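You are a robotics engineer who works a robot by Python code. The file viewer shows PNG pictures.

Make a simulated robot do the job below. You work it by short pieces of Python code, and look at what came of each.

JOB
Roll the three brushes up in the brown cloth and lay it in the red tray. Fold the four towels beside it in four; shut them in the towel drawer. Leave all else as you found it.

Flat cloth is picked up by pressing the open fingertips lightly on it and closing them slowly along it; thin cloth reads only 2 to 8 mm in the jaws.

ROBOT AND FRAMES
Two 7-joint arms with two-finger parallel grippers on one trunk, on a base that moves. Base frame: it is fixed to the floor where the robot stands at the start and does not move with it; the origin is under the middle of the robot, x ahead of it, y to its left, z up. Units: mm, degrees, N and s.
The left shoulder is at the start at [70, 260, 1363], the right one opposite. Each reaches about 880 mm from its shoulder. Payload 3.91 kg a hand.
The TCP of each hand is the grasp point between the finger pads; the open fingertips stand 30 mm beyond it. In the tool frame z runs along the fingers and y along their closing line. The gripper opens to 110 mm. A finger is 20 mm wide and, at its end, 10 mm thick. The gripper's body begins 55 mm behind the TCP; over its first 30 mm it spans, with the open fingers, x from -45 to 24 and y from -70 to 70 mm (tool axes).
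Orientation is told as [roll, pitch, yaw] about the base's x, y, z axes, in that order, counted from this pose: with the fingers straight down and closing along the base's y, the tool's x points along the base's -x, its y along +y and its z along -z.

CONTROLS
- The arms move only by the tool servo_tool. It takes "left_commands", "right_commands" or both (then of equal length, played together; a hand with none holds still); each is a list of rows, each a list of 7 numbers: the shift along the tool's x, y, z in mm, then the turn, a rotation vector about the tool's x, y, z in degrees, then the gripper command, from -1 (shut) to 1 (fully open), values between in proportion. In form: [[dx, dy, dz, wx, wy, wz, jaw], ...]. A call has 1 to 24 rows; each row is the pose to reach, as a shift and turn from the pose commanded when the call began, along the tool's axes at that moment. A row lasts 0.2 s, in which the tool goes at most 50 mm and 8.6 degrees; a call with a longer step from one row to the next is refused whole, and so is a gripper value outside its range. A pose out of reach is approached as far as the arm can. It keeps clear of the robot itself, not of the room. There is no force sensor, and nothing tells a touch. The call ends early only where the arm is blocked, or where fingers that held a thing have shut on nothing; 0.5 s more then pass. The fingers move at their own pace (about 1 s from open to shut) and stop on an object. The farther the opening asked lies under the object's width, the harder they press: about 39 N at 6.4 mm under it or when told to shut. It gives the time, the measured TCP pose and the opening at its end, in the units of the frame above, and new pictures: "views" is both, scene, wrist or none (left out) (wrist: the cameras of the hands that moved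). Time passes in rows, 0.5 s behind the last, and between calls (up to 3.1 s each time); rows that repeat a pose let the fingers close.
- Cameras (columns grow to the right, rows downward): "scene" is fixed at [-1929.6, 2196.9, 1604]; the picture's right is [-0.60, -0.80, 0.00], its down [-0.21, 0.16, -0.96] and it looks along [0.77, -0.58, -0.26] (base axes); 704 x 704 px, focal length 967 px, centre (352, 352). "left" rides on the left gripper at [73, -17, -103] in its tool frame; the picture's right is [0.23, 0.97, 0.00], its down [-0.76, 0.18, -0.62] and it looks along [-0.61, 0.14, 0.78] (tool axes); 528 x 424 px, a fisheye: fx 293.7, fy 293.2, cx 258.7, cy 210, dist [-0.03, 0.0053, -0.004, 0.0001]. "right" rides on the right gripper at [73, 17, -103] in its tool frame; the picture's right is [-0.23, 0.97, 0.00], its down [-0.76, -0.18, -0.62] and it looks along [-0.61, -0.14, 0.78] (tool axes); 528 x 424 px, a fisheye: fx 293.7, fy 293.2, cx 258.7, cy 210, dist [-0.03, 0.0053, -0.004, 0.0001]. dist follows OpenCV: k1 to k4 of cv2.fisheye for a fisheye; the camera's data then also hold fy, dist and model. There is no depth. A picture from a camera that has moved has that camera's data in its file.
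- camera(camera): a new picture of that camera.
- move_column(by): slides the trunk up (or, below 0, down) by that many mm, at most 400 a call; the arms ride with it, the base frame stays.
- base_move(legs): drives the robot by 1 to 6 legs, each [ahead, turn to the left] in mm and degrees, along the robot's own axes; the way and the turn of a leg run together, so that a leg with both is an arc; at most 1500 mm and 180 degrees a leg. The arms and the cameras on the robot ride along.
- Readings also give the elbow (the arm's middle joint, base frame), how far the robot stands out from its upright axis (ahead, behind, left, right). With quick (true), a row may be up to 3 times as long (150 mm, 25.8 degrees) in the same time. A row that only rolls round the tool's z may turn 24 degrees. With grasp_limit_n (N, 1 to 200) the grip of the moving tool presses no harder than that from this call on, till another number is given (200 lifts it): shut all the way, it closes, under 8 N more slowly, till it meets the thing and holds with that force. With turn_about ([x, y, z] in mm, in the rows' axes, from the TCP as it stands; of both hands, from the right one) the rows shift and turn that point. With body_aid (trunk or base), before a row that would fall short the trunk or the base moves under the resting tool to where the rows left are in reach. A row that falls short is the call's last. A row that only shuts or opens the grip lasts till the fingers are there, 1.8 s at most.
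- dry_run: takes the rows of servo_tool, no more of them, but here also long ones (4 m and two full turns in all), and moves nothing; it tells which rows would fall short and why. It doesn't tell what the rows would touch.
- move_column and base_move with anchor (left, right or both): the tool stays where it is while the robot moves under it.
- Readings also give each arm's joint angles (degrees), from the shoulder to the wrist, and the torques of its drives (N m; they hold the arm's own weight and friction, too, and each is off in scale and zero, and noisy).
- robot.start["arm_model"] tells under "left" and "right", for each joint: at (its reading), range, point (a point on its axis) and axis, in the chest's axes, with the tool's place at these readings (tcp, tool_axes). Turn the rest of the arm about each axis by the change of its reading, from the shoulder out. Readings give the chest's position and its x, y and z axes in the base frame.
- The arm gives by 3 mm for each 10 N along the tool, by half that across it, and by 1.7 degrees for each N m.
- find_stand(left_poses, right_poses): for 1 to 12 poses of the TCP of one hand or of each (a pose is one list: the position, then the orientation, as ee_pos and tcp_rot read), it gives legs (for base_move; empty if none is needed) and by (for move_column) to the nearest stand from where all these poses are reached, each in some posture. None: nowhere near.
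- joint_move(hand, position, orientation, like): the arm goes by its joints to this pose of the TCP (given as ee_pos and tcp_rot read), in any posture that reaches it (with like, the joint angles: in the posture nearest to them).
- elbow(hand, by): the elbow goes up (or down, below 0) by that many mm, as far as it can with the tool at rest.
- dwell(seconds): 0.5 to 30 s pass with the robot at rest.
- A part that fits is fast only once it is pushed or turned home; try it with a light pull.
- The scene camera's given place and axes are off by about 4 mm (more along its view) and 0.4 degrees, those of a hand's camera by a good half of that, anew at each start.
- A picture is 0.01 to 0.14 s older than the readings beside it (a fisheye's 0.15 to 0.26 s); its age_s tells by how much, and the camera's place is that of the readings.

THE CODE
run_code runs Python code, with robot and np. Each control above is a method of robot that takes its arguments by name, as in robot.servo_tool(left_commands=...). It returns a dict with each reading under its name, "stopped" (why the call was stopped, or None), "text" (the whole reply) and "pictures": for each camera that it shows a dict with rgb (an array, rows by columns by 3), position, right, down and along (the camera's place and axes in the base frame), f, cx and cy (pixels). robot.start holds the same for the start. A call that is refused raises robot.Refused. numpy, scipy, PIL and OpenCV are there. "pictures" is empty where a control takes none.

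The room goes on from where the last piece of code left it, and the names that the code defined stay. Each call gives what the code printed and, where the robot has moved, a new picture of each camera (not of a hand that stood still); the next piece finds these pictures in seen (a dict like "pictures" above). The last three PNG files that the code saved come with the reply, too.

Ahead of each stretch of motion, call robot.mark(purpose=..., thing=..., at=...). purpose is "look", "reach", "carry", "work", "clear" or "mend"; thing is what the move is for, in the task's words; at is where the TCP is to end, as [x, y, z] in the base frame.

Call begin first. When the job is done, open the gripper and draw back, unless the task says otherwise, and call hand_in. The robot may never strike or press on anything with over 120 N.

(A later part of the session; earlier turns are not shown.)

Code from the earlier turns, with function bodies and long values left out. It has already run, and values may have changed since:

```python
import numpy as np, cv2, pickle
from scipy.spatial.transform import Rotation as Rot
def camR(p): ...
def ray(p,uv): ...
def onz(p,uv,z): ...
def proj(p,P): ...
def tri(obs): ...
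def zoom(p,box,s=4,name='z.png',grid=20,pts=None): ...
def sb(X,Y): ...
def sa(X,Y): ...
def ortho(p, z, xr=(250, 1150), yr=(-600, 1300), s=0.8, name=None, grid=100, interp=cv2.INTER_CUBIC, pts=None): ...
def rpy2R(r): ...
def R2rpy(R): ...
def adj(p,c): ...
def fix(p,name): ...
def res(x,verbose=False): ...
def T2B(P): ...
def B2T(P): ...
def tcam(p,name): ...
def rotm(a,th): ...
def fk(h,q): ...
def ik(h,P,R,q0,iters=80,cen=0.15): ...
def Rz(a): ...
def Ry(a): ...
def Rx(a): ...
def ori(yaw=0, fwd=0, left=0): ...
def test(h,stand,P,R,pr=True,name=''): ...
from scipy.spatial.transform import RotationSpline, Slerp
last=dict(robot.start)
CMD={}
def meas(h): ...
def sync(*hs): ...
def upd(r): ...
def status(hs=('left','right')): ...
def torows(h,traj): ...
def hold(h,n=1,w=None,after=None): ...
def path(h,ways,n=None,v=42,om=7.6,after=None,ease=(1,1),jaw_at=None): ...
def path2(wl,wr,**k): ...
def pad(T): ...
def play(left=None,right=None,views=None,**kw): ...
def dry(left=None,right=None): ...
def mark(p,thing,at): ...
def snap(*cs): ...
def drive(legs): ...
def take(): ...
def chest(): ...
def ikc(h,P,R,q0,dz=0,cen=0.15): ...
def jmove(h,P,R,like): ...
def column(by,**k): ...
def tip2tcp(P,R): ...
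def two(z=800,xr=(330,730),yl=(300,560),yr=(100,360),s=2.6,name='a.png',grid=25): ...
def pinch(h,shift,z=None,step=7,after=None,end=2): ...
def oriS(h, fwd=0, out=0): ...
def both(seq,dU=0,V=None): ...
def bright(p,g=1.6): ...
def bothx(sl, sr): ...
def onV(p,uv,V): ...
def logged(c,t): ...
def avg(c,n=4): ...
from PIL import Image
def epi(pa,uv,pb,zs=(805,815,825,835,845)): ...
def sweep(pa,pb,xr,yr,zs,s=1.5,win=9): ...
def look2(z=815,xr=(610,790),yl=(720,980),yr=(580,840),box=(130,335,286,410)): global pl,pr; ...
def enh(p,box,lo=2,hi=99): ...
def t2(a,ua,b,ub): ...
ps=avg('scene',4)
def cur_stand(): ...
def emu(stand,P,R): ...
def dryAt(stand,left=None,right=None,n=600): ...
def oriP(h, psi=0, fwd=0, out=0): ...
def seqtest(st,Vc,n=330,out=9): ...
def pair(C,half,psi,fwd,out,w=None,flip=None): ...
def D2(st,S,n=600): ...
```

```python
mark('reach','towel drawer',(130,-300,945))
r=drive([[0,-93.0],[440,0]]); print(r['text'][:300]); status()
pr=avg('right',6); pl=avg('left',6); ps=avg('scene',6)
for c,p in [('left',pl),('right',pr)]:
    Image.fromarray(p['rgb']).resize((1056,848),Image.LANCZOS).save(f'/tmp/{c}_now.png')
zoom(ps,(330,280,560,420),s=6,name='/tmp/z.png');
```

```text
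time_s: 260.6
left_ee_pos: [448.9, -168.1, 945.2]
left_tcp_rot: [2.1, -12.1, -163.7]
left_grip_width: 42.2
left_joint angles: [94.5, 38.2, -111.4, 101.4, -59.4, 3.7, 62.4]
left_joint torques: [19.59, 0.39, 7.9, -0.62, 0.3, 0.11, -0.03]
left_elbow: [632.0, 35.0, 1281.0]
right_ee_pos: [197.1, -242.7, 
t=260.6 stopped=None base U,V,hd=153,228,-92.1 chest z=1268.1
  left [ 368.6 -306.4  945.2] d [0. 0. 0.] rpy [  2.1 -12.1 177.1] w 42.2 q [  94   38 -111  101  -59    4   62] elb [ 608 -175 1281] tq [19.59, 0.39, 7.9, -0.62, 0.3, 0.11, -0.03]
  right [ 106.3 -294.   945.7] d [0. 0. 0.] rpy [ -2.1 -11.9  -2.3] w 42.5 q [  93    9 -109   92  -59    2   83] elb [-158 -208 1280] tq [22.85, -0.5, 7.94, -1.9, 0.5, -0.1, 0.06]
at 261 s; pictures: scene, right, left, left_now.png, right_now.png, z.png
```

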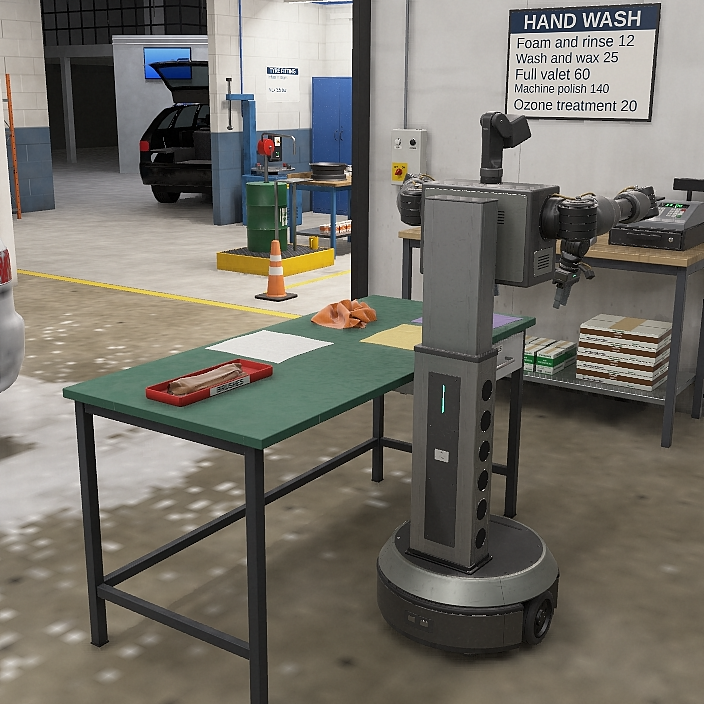

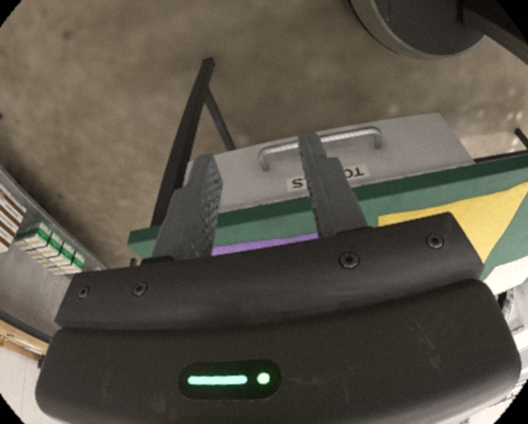

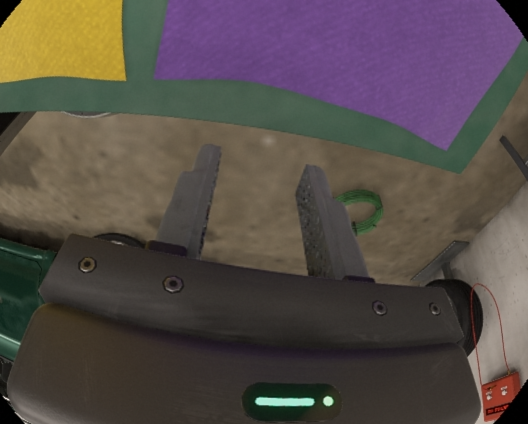

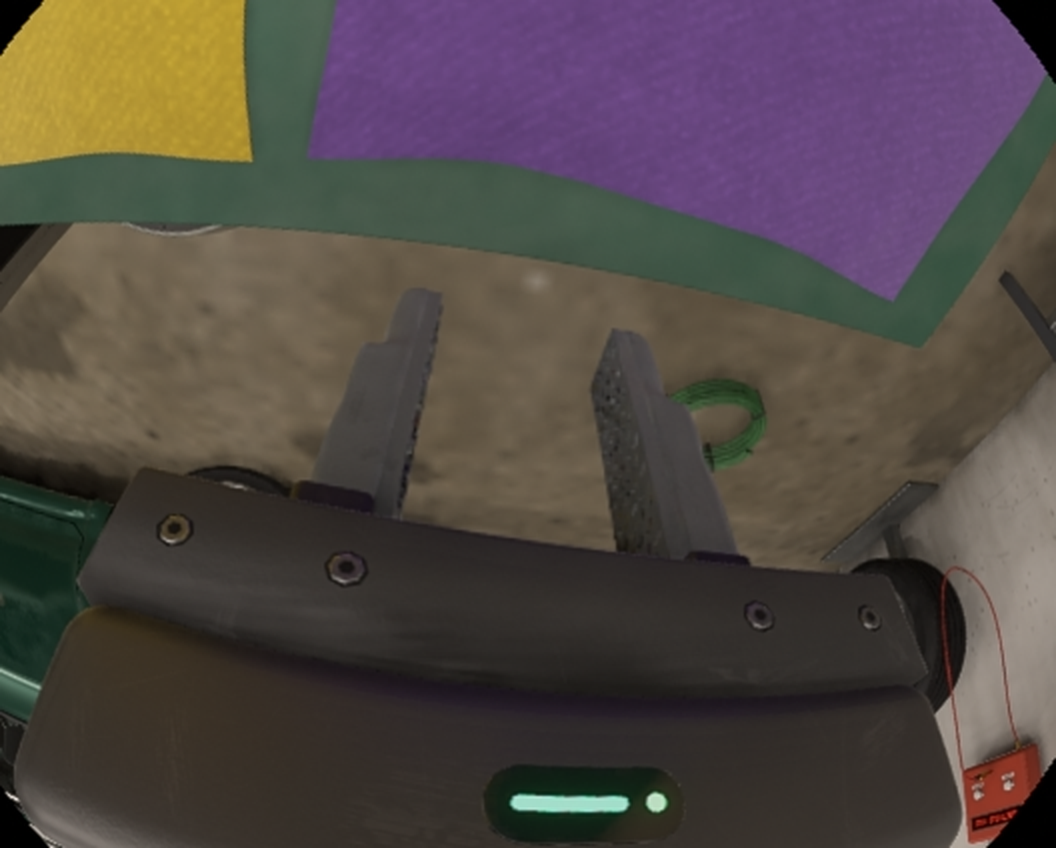

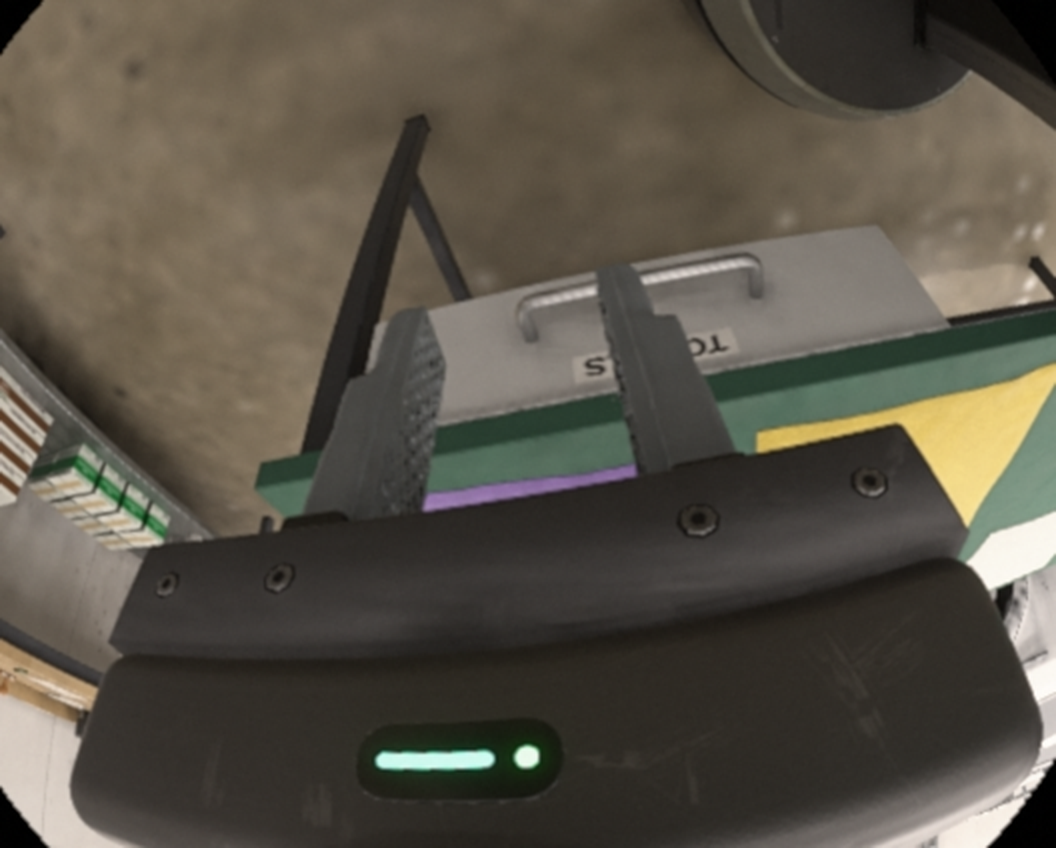

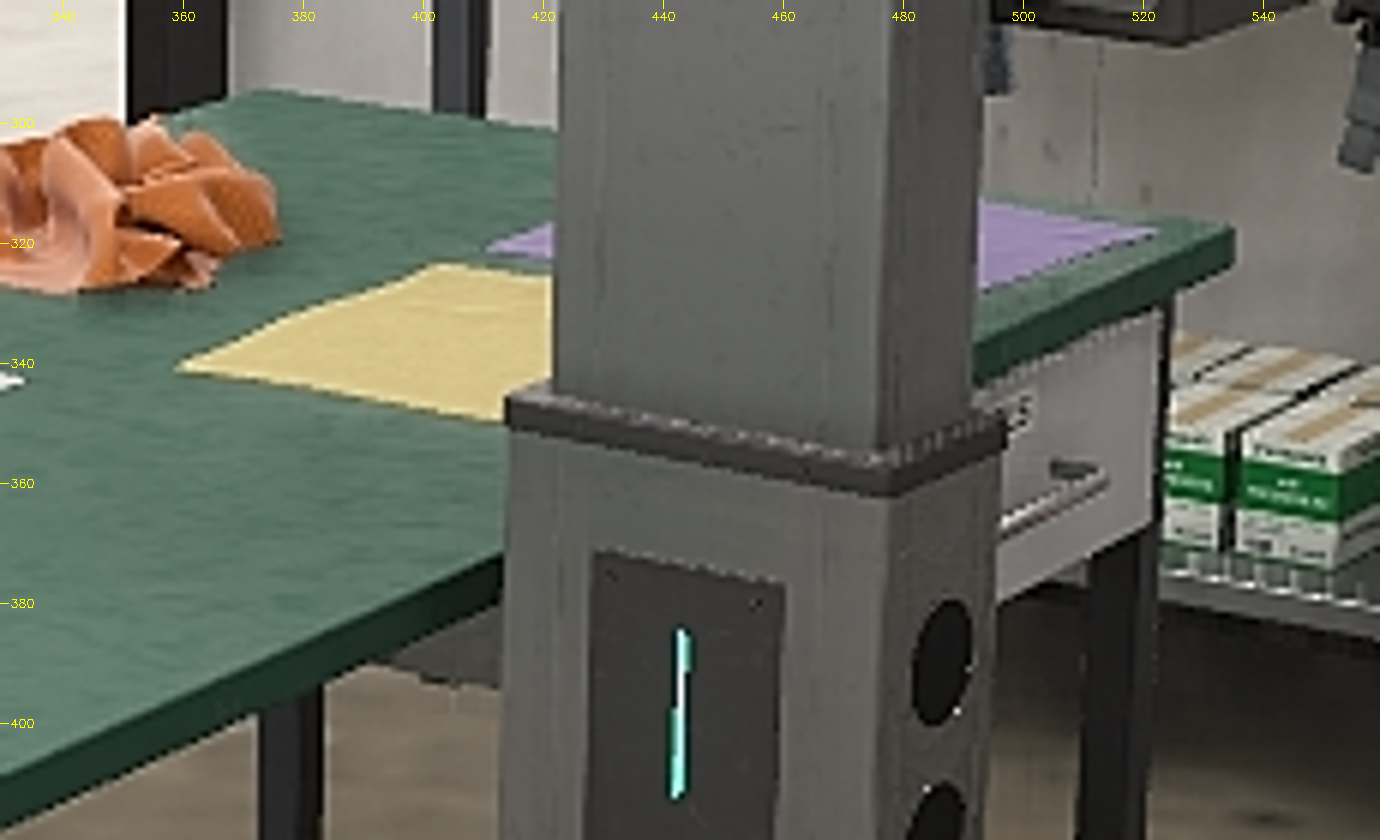

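```python
def onU(p,uv,U):
    d=ray(p,uv); o=np.array(p['position'],float); r=o+d*((U-o[0])/d[:,0])[:,None]; return r[0] if np.ndim(uv)==1 else r
print('right end of bar',t2(pr,(523/2,304/2),ps,(330+1103/6-.5,280+482/6-.5)))
print('right post base',t2(pr,(531/2,338/2),ps,(330+1055/6-.5,280+468/6-.5)))
print('left end, scene earlier',t2(pr,(756/2,260/2),ps,(966/2,740/2)))
print('drawer side bottom',np.round(onV(ps,np.array([[330+365/6,280+665/6],[330+498/6,280+688/6]]),-25)))
print('panel corners',np.round(onU(pr,np.array([[878/2,226/2],[948/2,325/2],[378/2,323/2],[531/2,338/2],[757/2,294/2]]),320)))
print('table edge by left cam',np.round(onz(pl,np.array([[100/2,222/2],[540/2,262/2],[920/2,346/2]]),800)))
print('purple',np.round(onz(pl,np.array([[310/2,158/2],[893/2,300/2],[252/2,161/2]]),801.5)))
zoom(pr,(240,110,400,190),s=8,name='/tmp/z.png',grid=10);
```

```text
right end of bar (array([ 287.9, -336.7,  690.4]), np.float64(0.3))
right post base (array([ 320.4, -339.2,  693.3]), np.float64(0.3))
left end, scene earlier (array([ 305.3, -152.6,  685.9]), np.float64(6.1))
drawer side bottom [[601. -25. 598.]
 [512. -25. 600.]]
panel corners [[ 320.  -13.  628.]
 [ 320.  -15.  761.]
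 [ 320. -482.  628.]
 [ 320. -339.  695.]
 [ 320. -158.  694.]]
table edge by left cam [[ 309.  -89.  800.]
 [ 307. -322.  800.]
 [ 310. -564.  800.]]
purple [[ 349. -214.  802.]
 [ 336. -517.  802.]
 [ 346. -186.  802.]]
at 261 s; pictures: z.png
```

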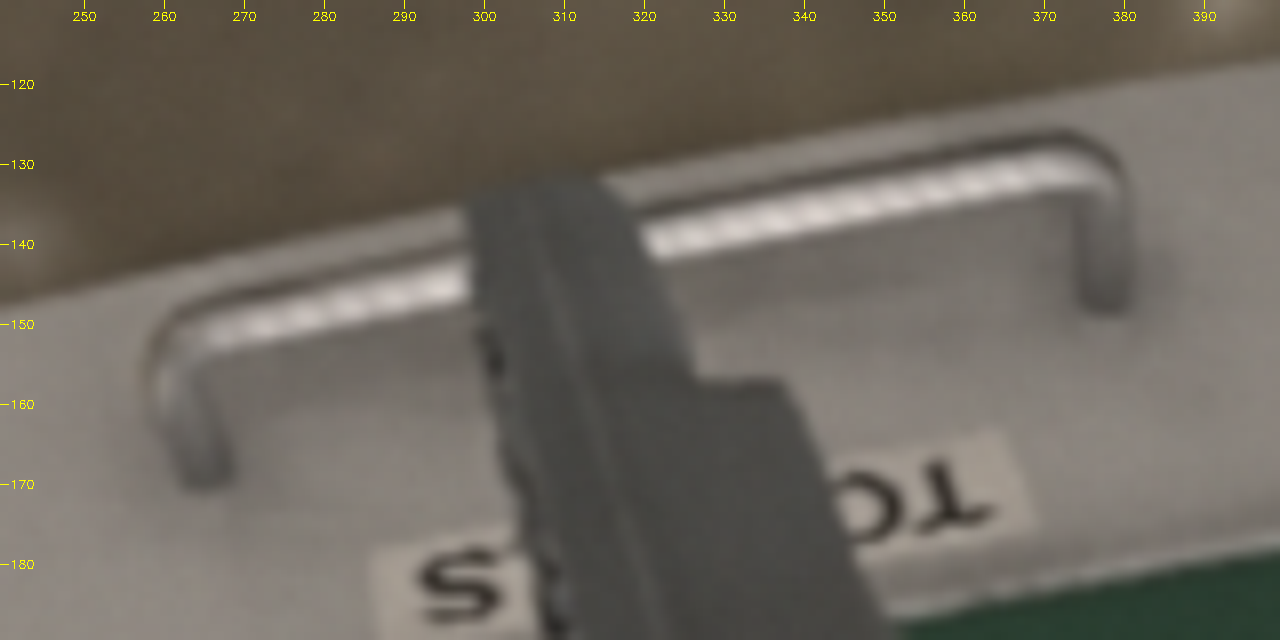

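```python
print(np.round(onz(pr,np.array([[280,146.5],[350,135],[265,168],[377.5,146.5]]),691)))
Rh=oriS('right',70,0); BAR=np.array([285.,-250,691])
Pg=BAR-12*Rh[:,2]; Ppre=Pg-50*Rh[:,2]
tr=path('right',[((125,-268,800),oriS('right',40,0)@Rz(35),38),(Ppre-45*Rh[:,2],oriS('right',65,0),35),(Ppre,Rh,35)])
print(len(tr)); r=dry(right=tr+path('right',[(Pg,Rh),(Pg-[320,0,0],Rh)],after=tr))
if 'every row' in r['text']:
    mark('reach','towel drawer handle',Pg)
    play(right=tr); status(('right',))
    pr=avg('right',6)
    zoom(pr,(150,60,400,280),s=5,name='/tmp/z.png',grid=20,pts=proj(pr,np.array([BAR+[0,d,0] for d in(-80,-40,0,40,80)]+[[320,-158,691],[320,-339,691]])));
```

```text
[[ 285. -308.  691.]
 [ 289. -202.  691.]
 [ 321. -340.  691.]
 [ 321. -159.  691.]]
17
every row is in reach
t=264.4 stopped=None base U,V,hd=153,228,-92.1 chest z=1268.2
  right [ 226.8 -251.   711.6] d [ 0.  -1.  -0.6] rpy [-70.2  -0.2  89.9] w 35.5 q [  47    1 -118   40   14   38  -31] elb [-103 -100  999] tq [18.87, -3.98, 4.93, 0.46, 1.69, 0.41, 0.08]
at 264 s; pictures: scene, right, z.png
```

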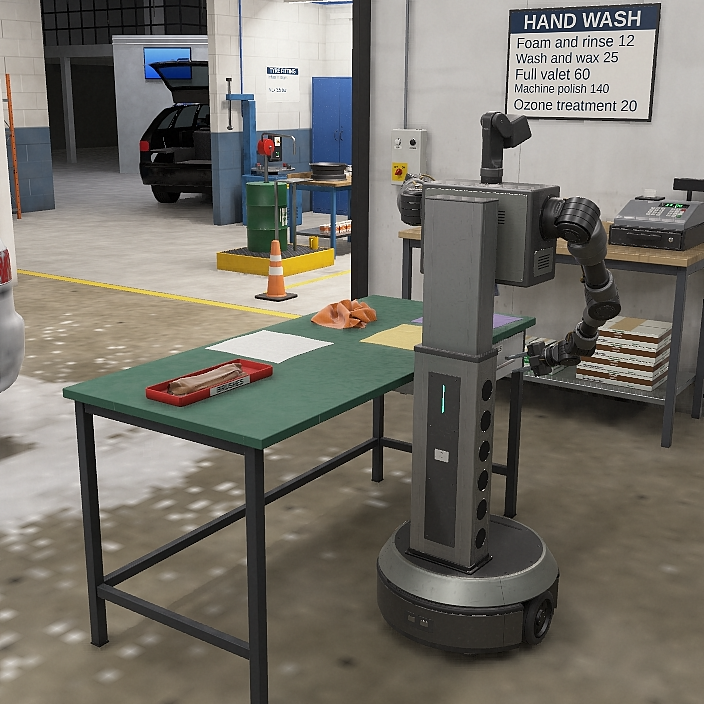

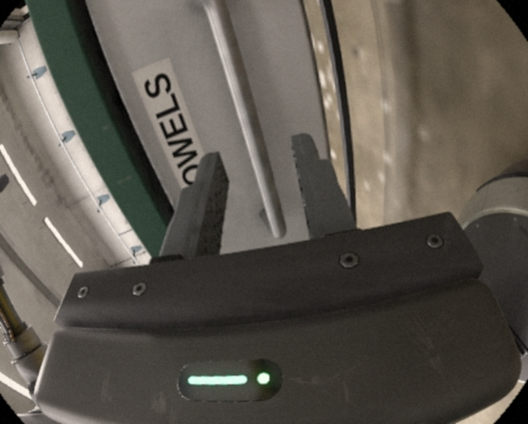

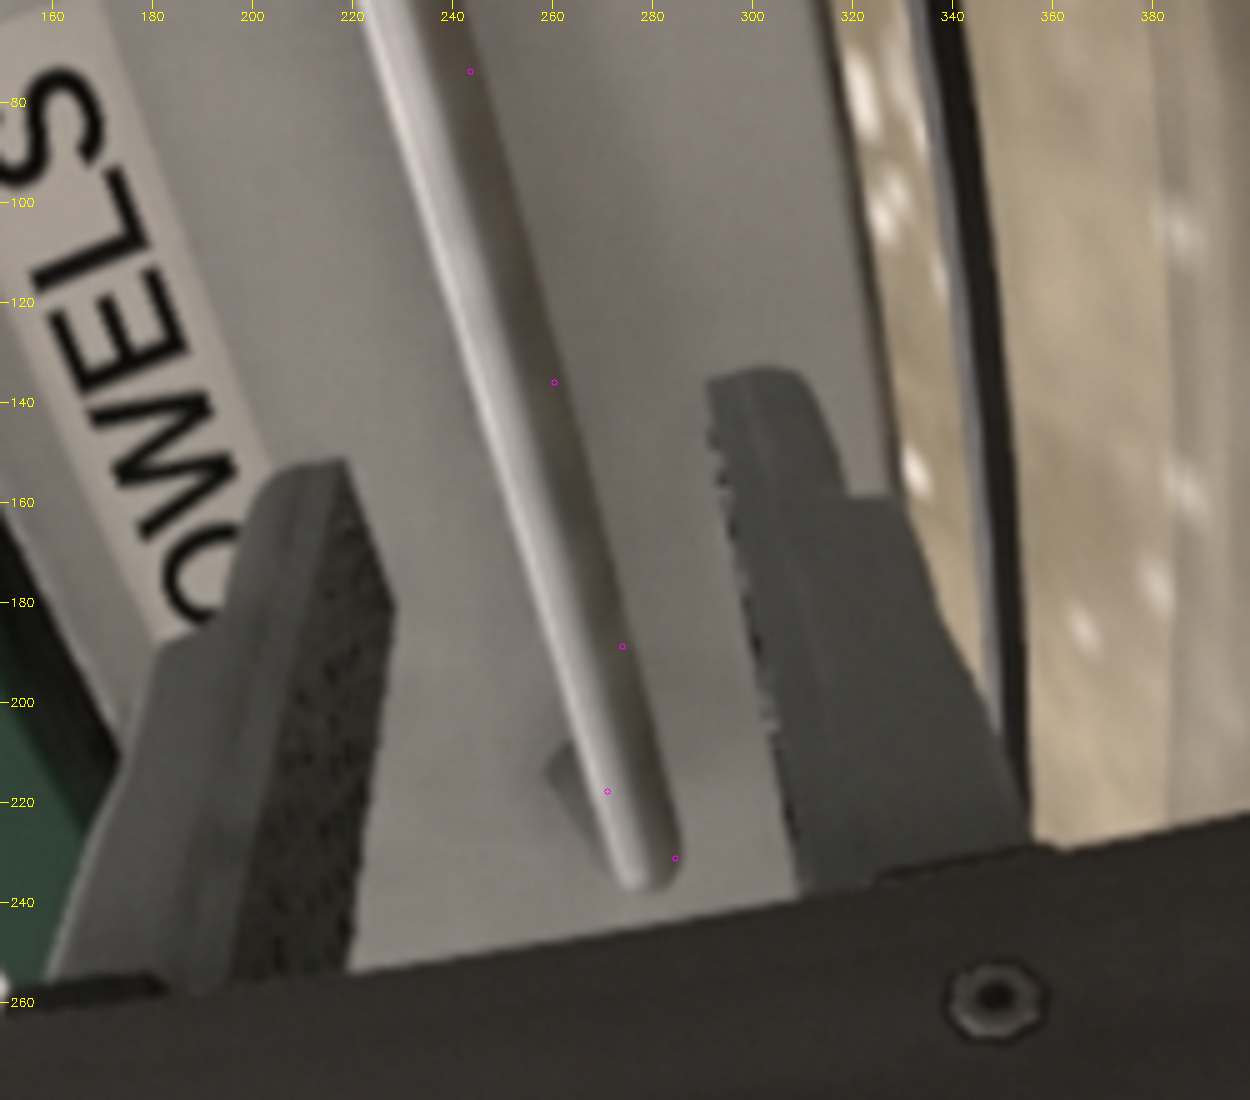

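```python
BAR=np.array([285.,-250,694]); Pg=BAR-11*Rh[:,2]
tr=path('right',[(Pg,Rh,33)],v=25)
tr+=[(Pg,Rh,0)]
mark('reach','towel drawer handle',Pg)
play(right=tr); status(('right',))
w=last['right_grip_width']
if 6<w<16:
    mark('work','towel drawer',Pg-[300,0,0])
    play(right=path('right',[(Pg-[18,0,0],Rh,0)],v=7,ease=(1,0))); status(('right',))
    lag=meas('right')[0]-CMD['right'][0]
    if abs(lag[0])<5 and last['right_grip_width']>6:
        play(right=path('right',[(Pg-[260,0,0],Rh,0)],v=28)); status(('right',))
pl=avg('left',6); pr=avg('right',6); ps=avg('scene',6)
Image.fromarray(bright(pl,1.3)['rgb']).resize((1056,848),Image.LANCZOS).save('/tmp/left_now.png')
zoom(ps,(440,280,680,440),s=5,name='/tmp/z.png');
```

```text
t=266.3 stopped=None base U,V,hd=153,228,-92.1 chest z=1268.3
  right [ 275.4 -250.8  697.8] d [ 0.8 -0.8  0. ] rpy [-70.    0.   90.1] w 11.8 q [  41  -12 -113   16   10   49  -34] elb [-13 -64 986] tq [15.82, -6.82, 2.46, -0.87, 0.81, 0.03, 0.0]
t=267.6 stopped=None base U,V,hd=153,228,-92.1 chest z=1268.2
  right [ 263.1 -250.9  697.8] d [ 6.5 -0.9  0. ] rpy [-70.    0.1  90. ] w 11.8 q [  43   -8 -115   24   12   45  -32] elb [-42 -75 986] tq [15.5, 1.24, 1.94, -3.06, 0.52, 1.0, 0.04]
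at 268 s; pictures: scene, right, left_now.png, z.png
```

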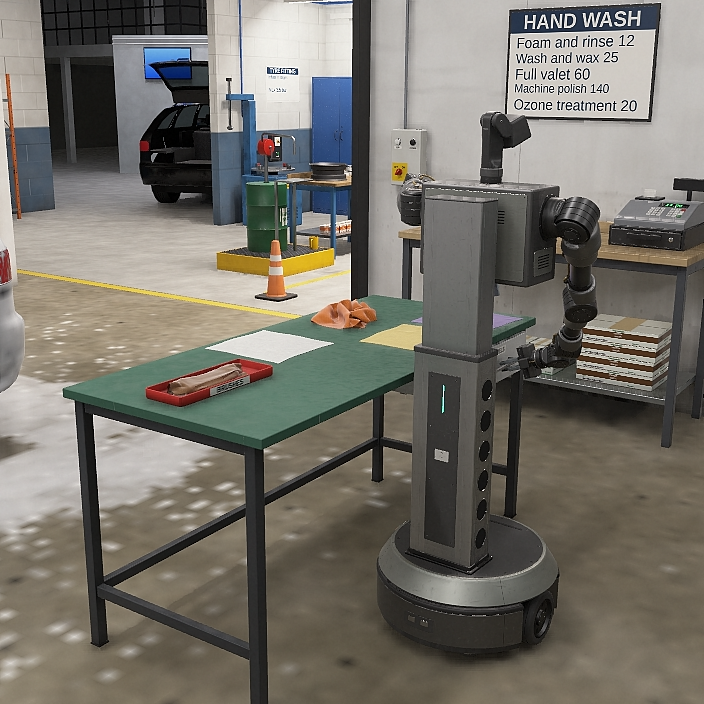

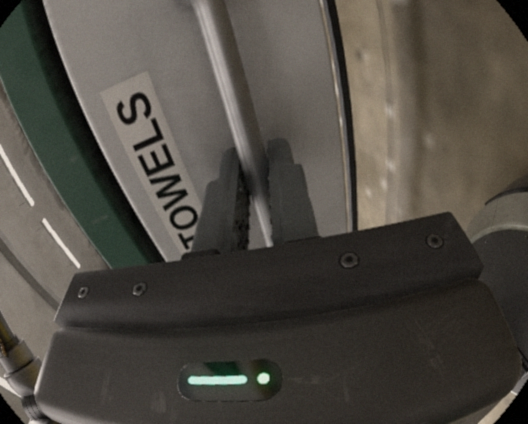

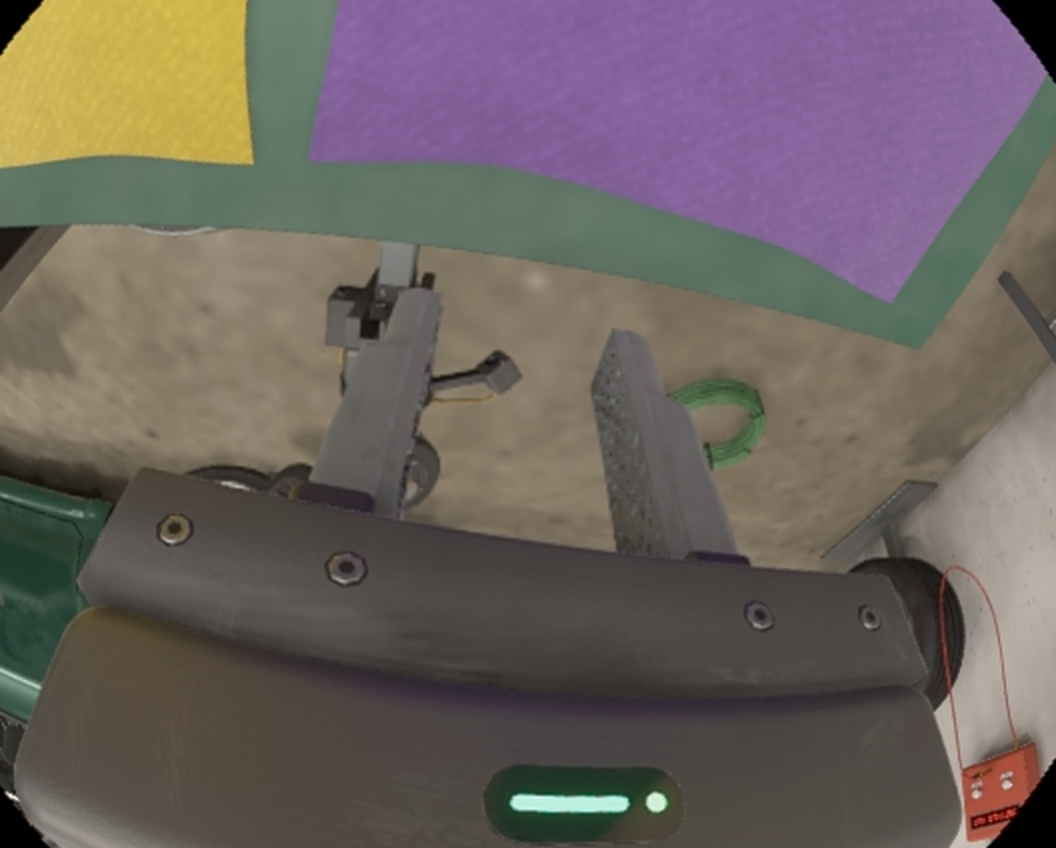

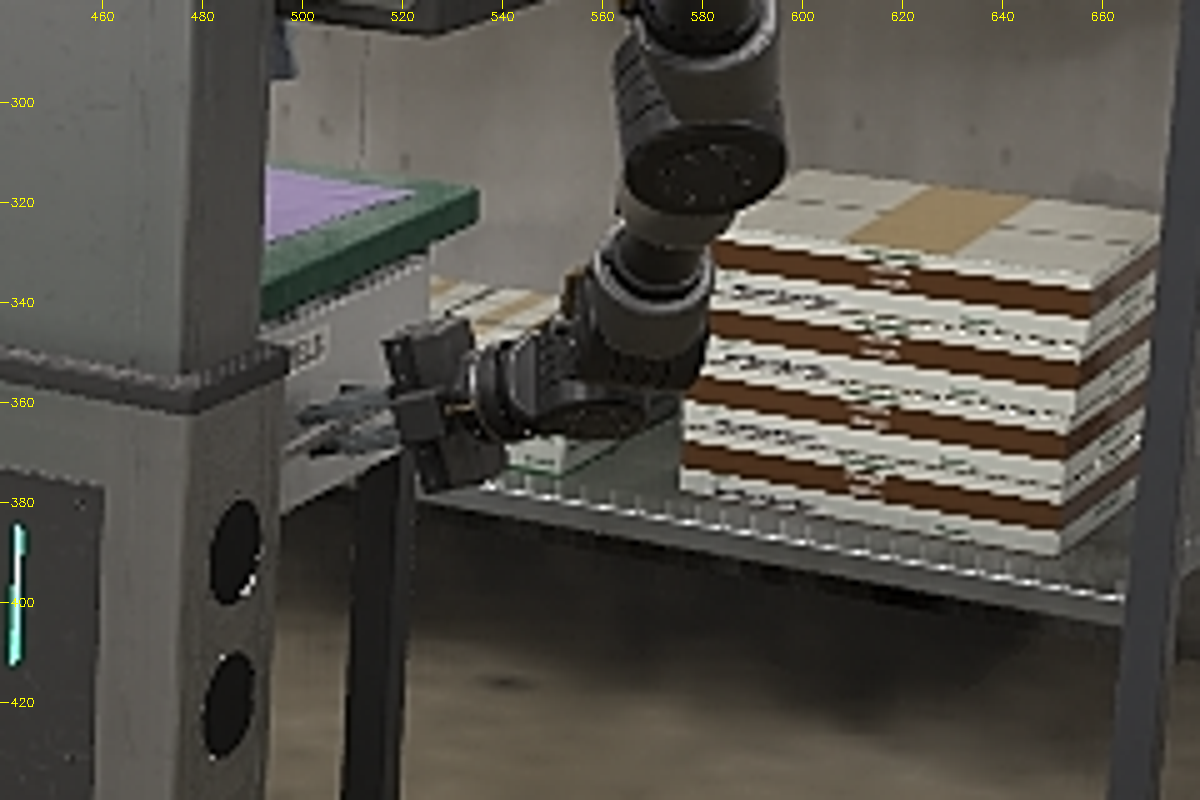

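```python
mark('work','towel drawer',Pg-[260,0,0])
play(right=path('right',[(Pg-[260,0,0],Rh,0)],v=22)); status(('right',))
pl=avg('left',6); pr=avg('right',6); ps=avg('scene',6)
Image.fromarray(bright(pl,1.3)['rgb']).resize((1056,848),Image.LANCZOS).save('/tmp/left_now.png')
zoom(ps,(440,280,680,440),s=5,name='/tmp/z.png');
```

```text
t=270.7 stopped=None base U,V,hd=153,228,-92.0 chest z=1268.2
  right [  23.2 -251.2  697.8] d [ 8.5 -1.2  0. ] rpy [-70.3   0.1  90. ] w 11.8 q [  46   21 -116   44   18   54  -36] elb [-230  -80 1007] tq [16.69, 11.86, 1.9, -4.4, 0.25, 0.2, 0.07]
at 271 s; pictures: scene, right, left_now.png, z.png
```

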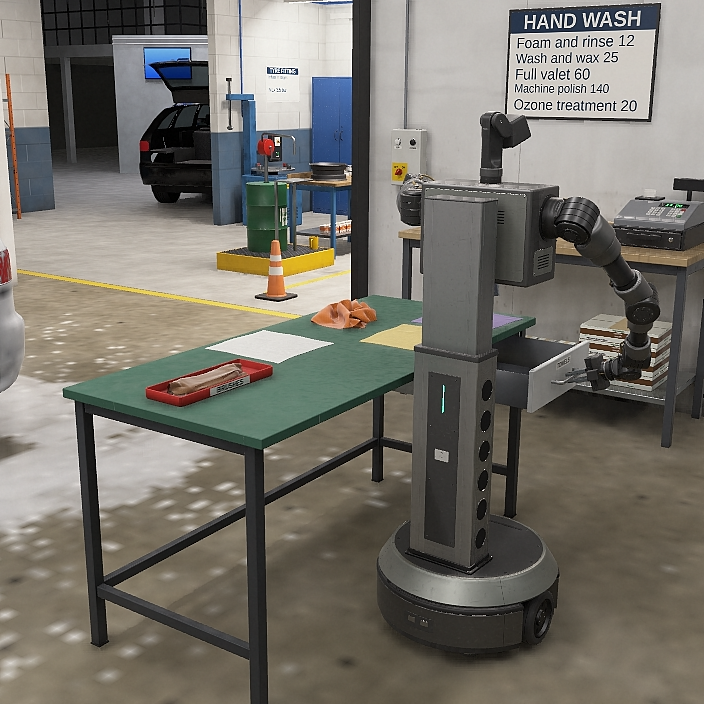

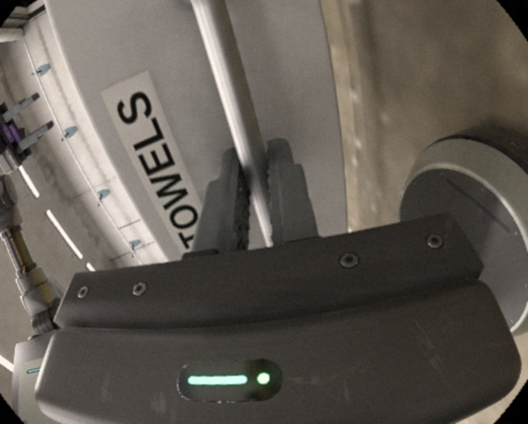

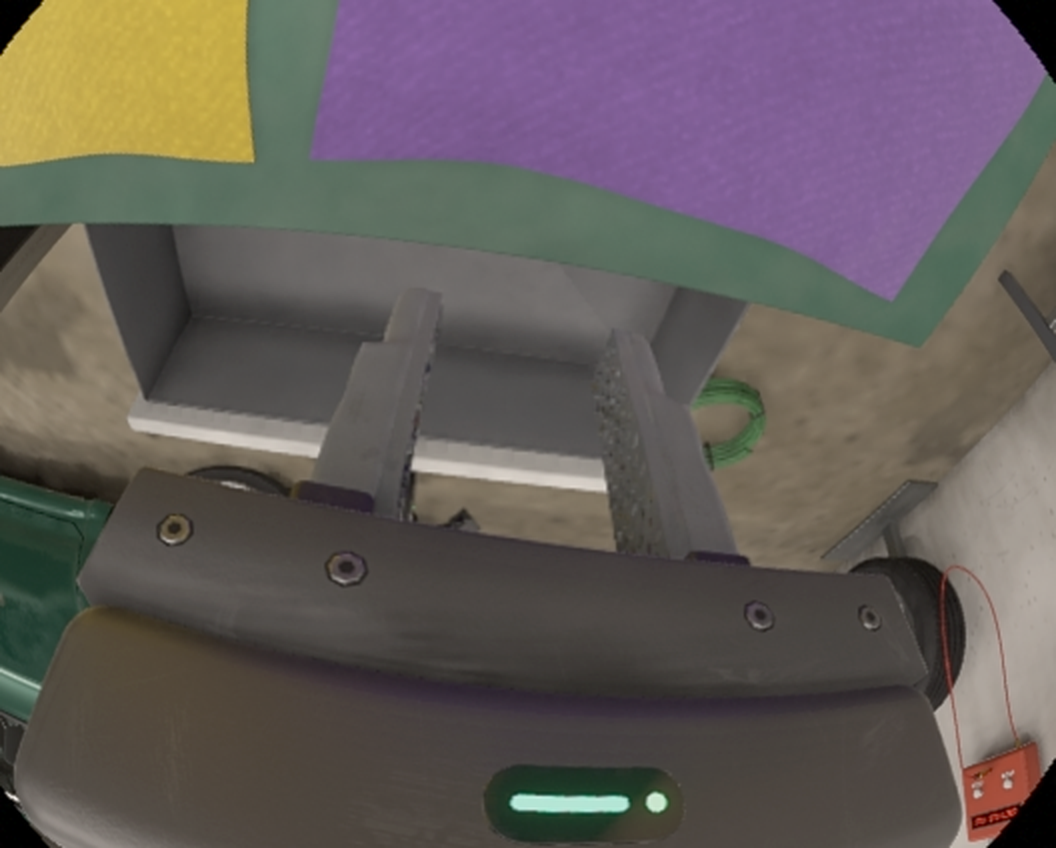

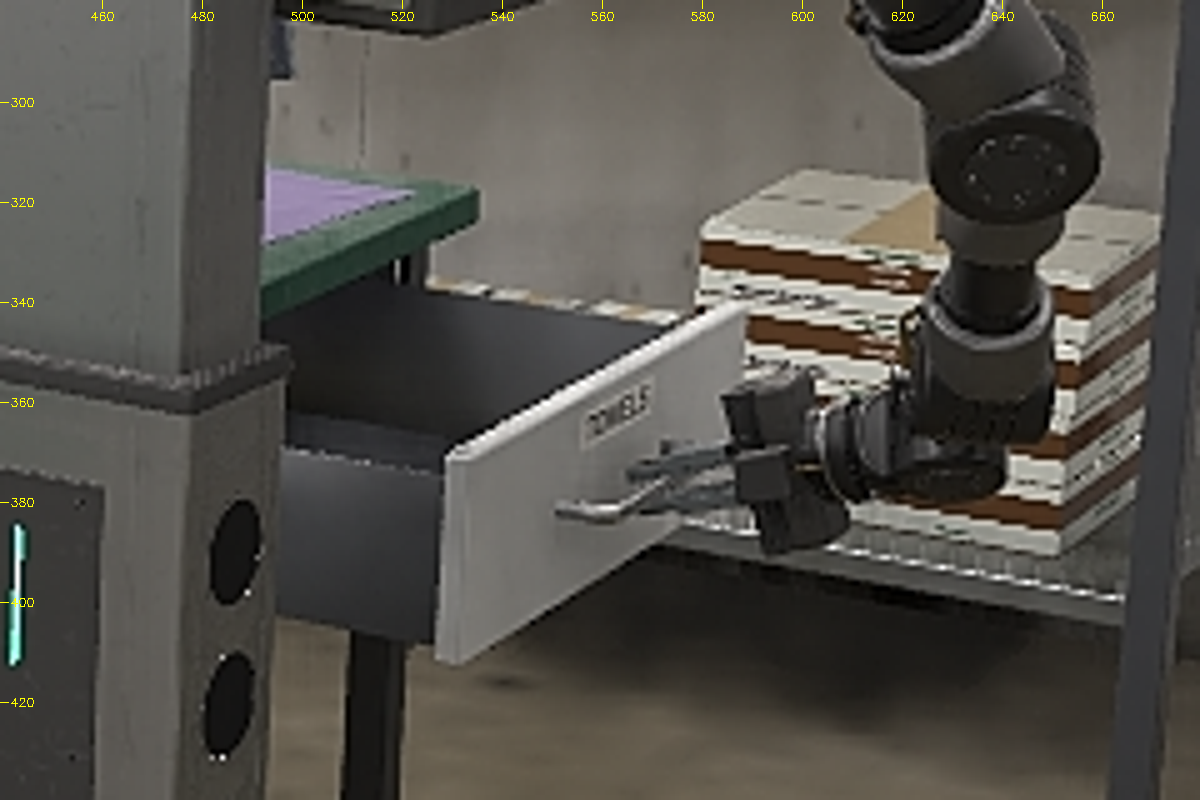

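```python
f=lambda x,y:(440+x/5-.5,280+y/5-.5)
print('panel top-left inner',t2(pl,(135/2,400/2),ps,f(445,455)))
print('left wall top at panel',t2(pl,(146/2,398/2),ps,f(443,473)))
Uin=320-252+18
print('floor-left corner', np.round(onU(pl,np.array([[192/2,316/2],[146/2,398/2],[135/2,400/2],[592/2,366/2]]),Uin)))
print('right wall top', np.round(onz(pl,np.array([[745/2,302/2],[692/2,402/2],[84/2,226/2]]),745)))
print('floor edges', np.round(onz(pl,np.array([[680/2,290/2],[650/2,343/2],[173/2,228/2],[192/2,316/2]]),640)))
print('box bottom',np.round(onV(ps,np.array([f(285,620),f(437,645),f(285,450),f(443,473)]),-25)))
zoom(ps,(350,350,430,420),s=12,name='/tmp/z.png',grid=10);
```

```text
panel top-left inner (array([ 95.1, -23.6, 755.3]), np.float64(2.1))
left wall top at panel (array([ 93.2, -27.8, 745.1]), np.float64(0.4))
floor-left corner [[  86.  -27.  633.]
 [  86.  -23.  740.]
 [  86.  -13.  744.]
 [  86. -423.  635.]]
right wall top [[ 271. -466.  745.]
 [ 172. -469.  745.]
 [ 270.  -27.  745.]]
floor edges [[ 196. -470.  640.]
 [ 131. -465.  640.]
 [ 196.  -33.  640.]
 [  93.  -31.  640.]]
box bottom [[197. -25. 628.]
 [ 90. -25. 632.]
 [203. -25. 742.]
 [ 93. -25. 746.]]
at 271 s; pictures: z.png
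```

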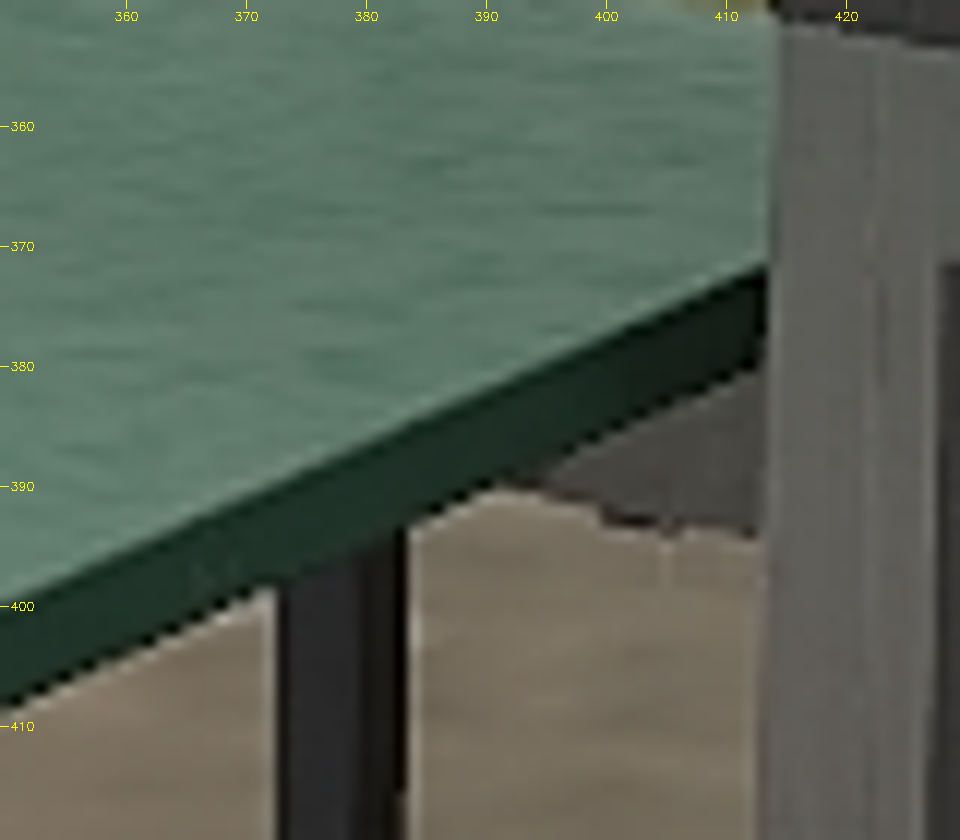

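```python
mark('work','towel drawer',Pg-[335,0,0])
play(right=path('right',[(Pg-[272,0,0],Rh,0)],v=8,ease=(1,0))); status(('right',))
lag=meas('right')[0]-CMD['right'][0]
if lag[0]<12:
    play(right=path('right',[(Pg-[335,0,0],Rh,0)],v=9)); status(('right',))
pl=avg('left',6); ps=avg('scene',6)
zoom(ps,(440,280,680,440),s=5,name='/tmp/z.png');
```

```text
t=271.7 stopped=None base U,V,hd=153,228,-92.0 chest z=1268.2
  right [  11.5 -251.3  697.8] d [ 8.8 -1.3  0. ] rpy [-70.3   0.1  90.1] w 11.8 q [  46   22 -116   43   18   55  -36] elb [-236  -78 1008] tq [16.13, 11.72, 2.14, -4.93, 0.28, 0.31, 0.07]
t=274.0 stopped=None base U,V,hd=153,228,-92.0 chest z=1268.2
  right [ -51.9 -251.4  697.8] d [ 8.5 -1.4  0. ] rpy [-70.4   0.1  90.2] w 11.8 q [  45   25 -113   37   18   64  -37] elb [-254  -67 1007] tq [15.87, 12.78, 2.75, -6.2, 0.29, 0.23, 0.03]
at 274 s; pictures: scene, right, z.png
```

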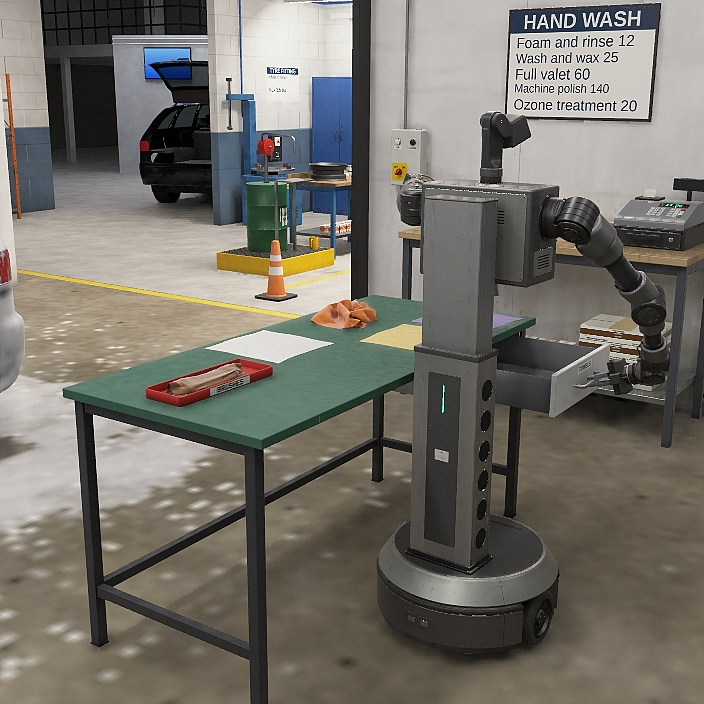

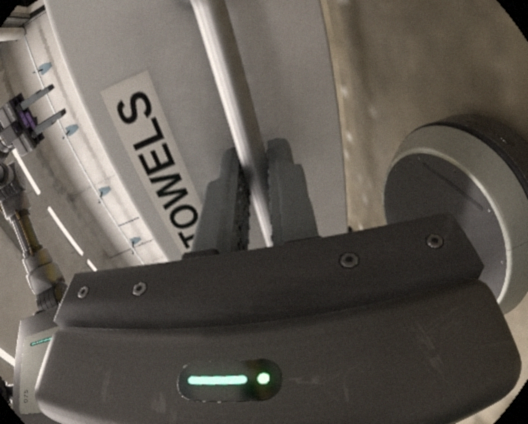

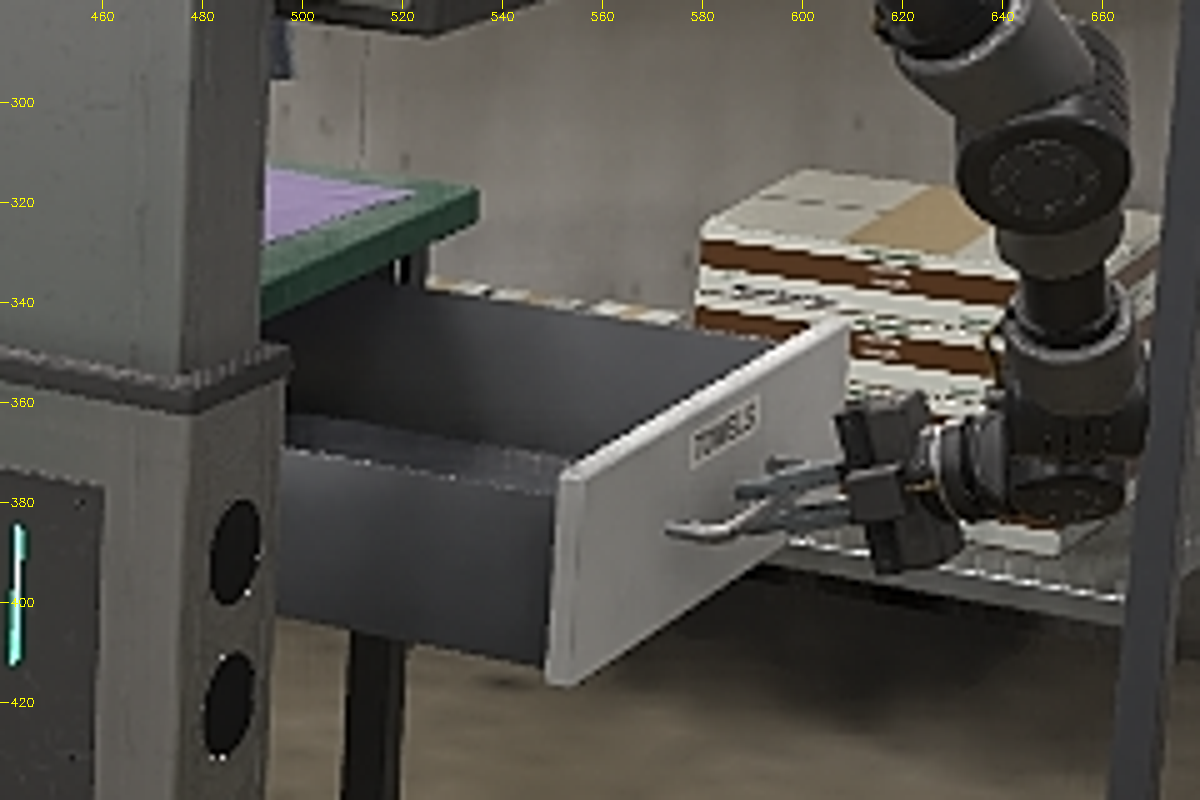

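```python
def carry_to(stand_to,P,R):
    """pose now, such that it becomes (P,R) once the base stands at stand_to=(U,V,hd)"""
    U0,V0,hd0,_=cur_stand(); M=Rz(hd0-stand_to[2])
    return M@(np.array(P,float)-[stand_to[0],stand_to[1],0])+[U0,V0,0], M@R
U0,V0,hd0,_=cur_stand(); G0=(U0,V0,0)
Rr=oriS('right',0,5); Rl=oriS('left',0,5)
Pr_,Rr_=carry_to(G0,tip2tcp((700,200,895),Rr),Rr); Pl_,Rl_=carry_to(G0,tip2tcp((695,468,895),Rl),Rl)
Pn=meas('right')[0]
t0=[(Pn,Rh,34)]
t0+=path('right',[(Pn-42*Rh[:,2],Rh,34),(Pn+[-45,-5,110],oriS('right',50,0)@Rz(20),30),(Pn+[60,-30,215],Slerp([0,1],Rot.from_matrix([Rh,Rr_]))(.68).as_matrix(),26),(Pr_,Rr_,24)],after=t0)
tl=path('left',[(Pl_,Rl_,24)],n=8); tl=hold('left',len(t0)-len(tl))+tl
print(len(t0),np.round(Pr_),np.round(Pl_)); r=dry(left=tl,right=t0)
if 'every row' in r['text']:
    mark('clear','towel drawer',Pr_)
    play(left=tl,right=t0); status()
    mark('reach','white towel',(700,200,925))
    drive([[0,float(-hd0)]]); status()
    look2(801.5,(600,1060),(300,560),(120,380),(170,290,400,380))
```

```text
19 [ 104. -317.  925.] [ 377. -322.  925.]
every row is in reach
t=278.4 stopped=None base U,V,hd=153,228,-92.1 chest z=1270.0
  left [ 377.7 -323.8  923.5] d [ 0.4 -1.8 -1.4] rpy [  0.1  -4.9 177.8] w 23.3 q [  94   32 -114   94  -63    4   61] elb [ 575 -193 1278] tq [21.36, 0.56, 7.37, -0.97, -0.02, 0.2, -0.07]
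  right [ 104.2 -318.7  924. ] d [ 0.2 -1.2 -0.9] rpy [ 0.2 -5.1 -2.1] w 24.8 q [  92    2 -113   78  -63    8   77] elb [-113 -210 1274] tq [23.25, -0.45, 7.53, -1.6, 0.3, -0.03, -0.01]
t=283.2 stopped=None base U,V,hd=153,229,-0.4 chest z=1270.0
  left [696.1 472.2 924.2] d [0. 0. 0.] rpy [  0.1  -5.  -90.3] w 23.3 q [  94   32 -114   94  -63    4   61] elb [ 559  665 1278] tq [21.95, 0.95, 7.66, -1.0, -0.04, 0.22, -0.14]
  right [699.8 198.8 923.5] d [0. 0. 0.] rpy [ 0.2 -5.2 89.9] w 24.8 q [  92    2 -113   78  -63    8   77] elb [ 599  -22 1273] tq [23.2, -0.49, 7.75, -2.34, 0.22, -0.01, 0.1]
Traceback (most recent call last):
  File "code137", line 19, in <module>
    look2(801.5,(600,1060),(300,560),(120,380),(170,290,400,380))
    ~~~~~^^^^^^^^^^^^^^^^^^^^^^^^^^^^^^^^^^^^^^^^^^^^^^^^^^^^^^^^
  File "code83", line 19, in look2
    Image.fromarray(np.vstack([np.hstack([a,b]),c])).save('/tmp/o.png')
                    ~~~~~~~~~^^^^^^^^^^^^^^^^^^^^^^
ValueError: all the input array dimensions except for the concatenation axis must match exactly, but along dimension 1, the array at index 0 has size 1560 and the array at index 1 has size 2300
at 283 s; pictures: scene, right, left, left_now.png, right_now.png
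```

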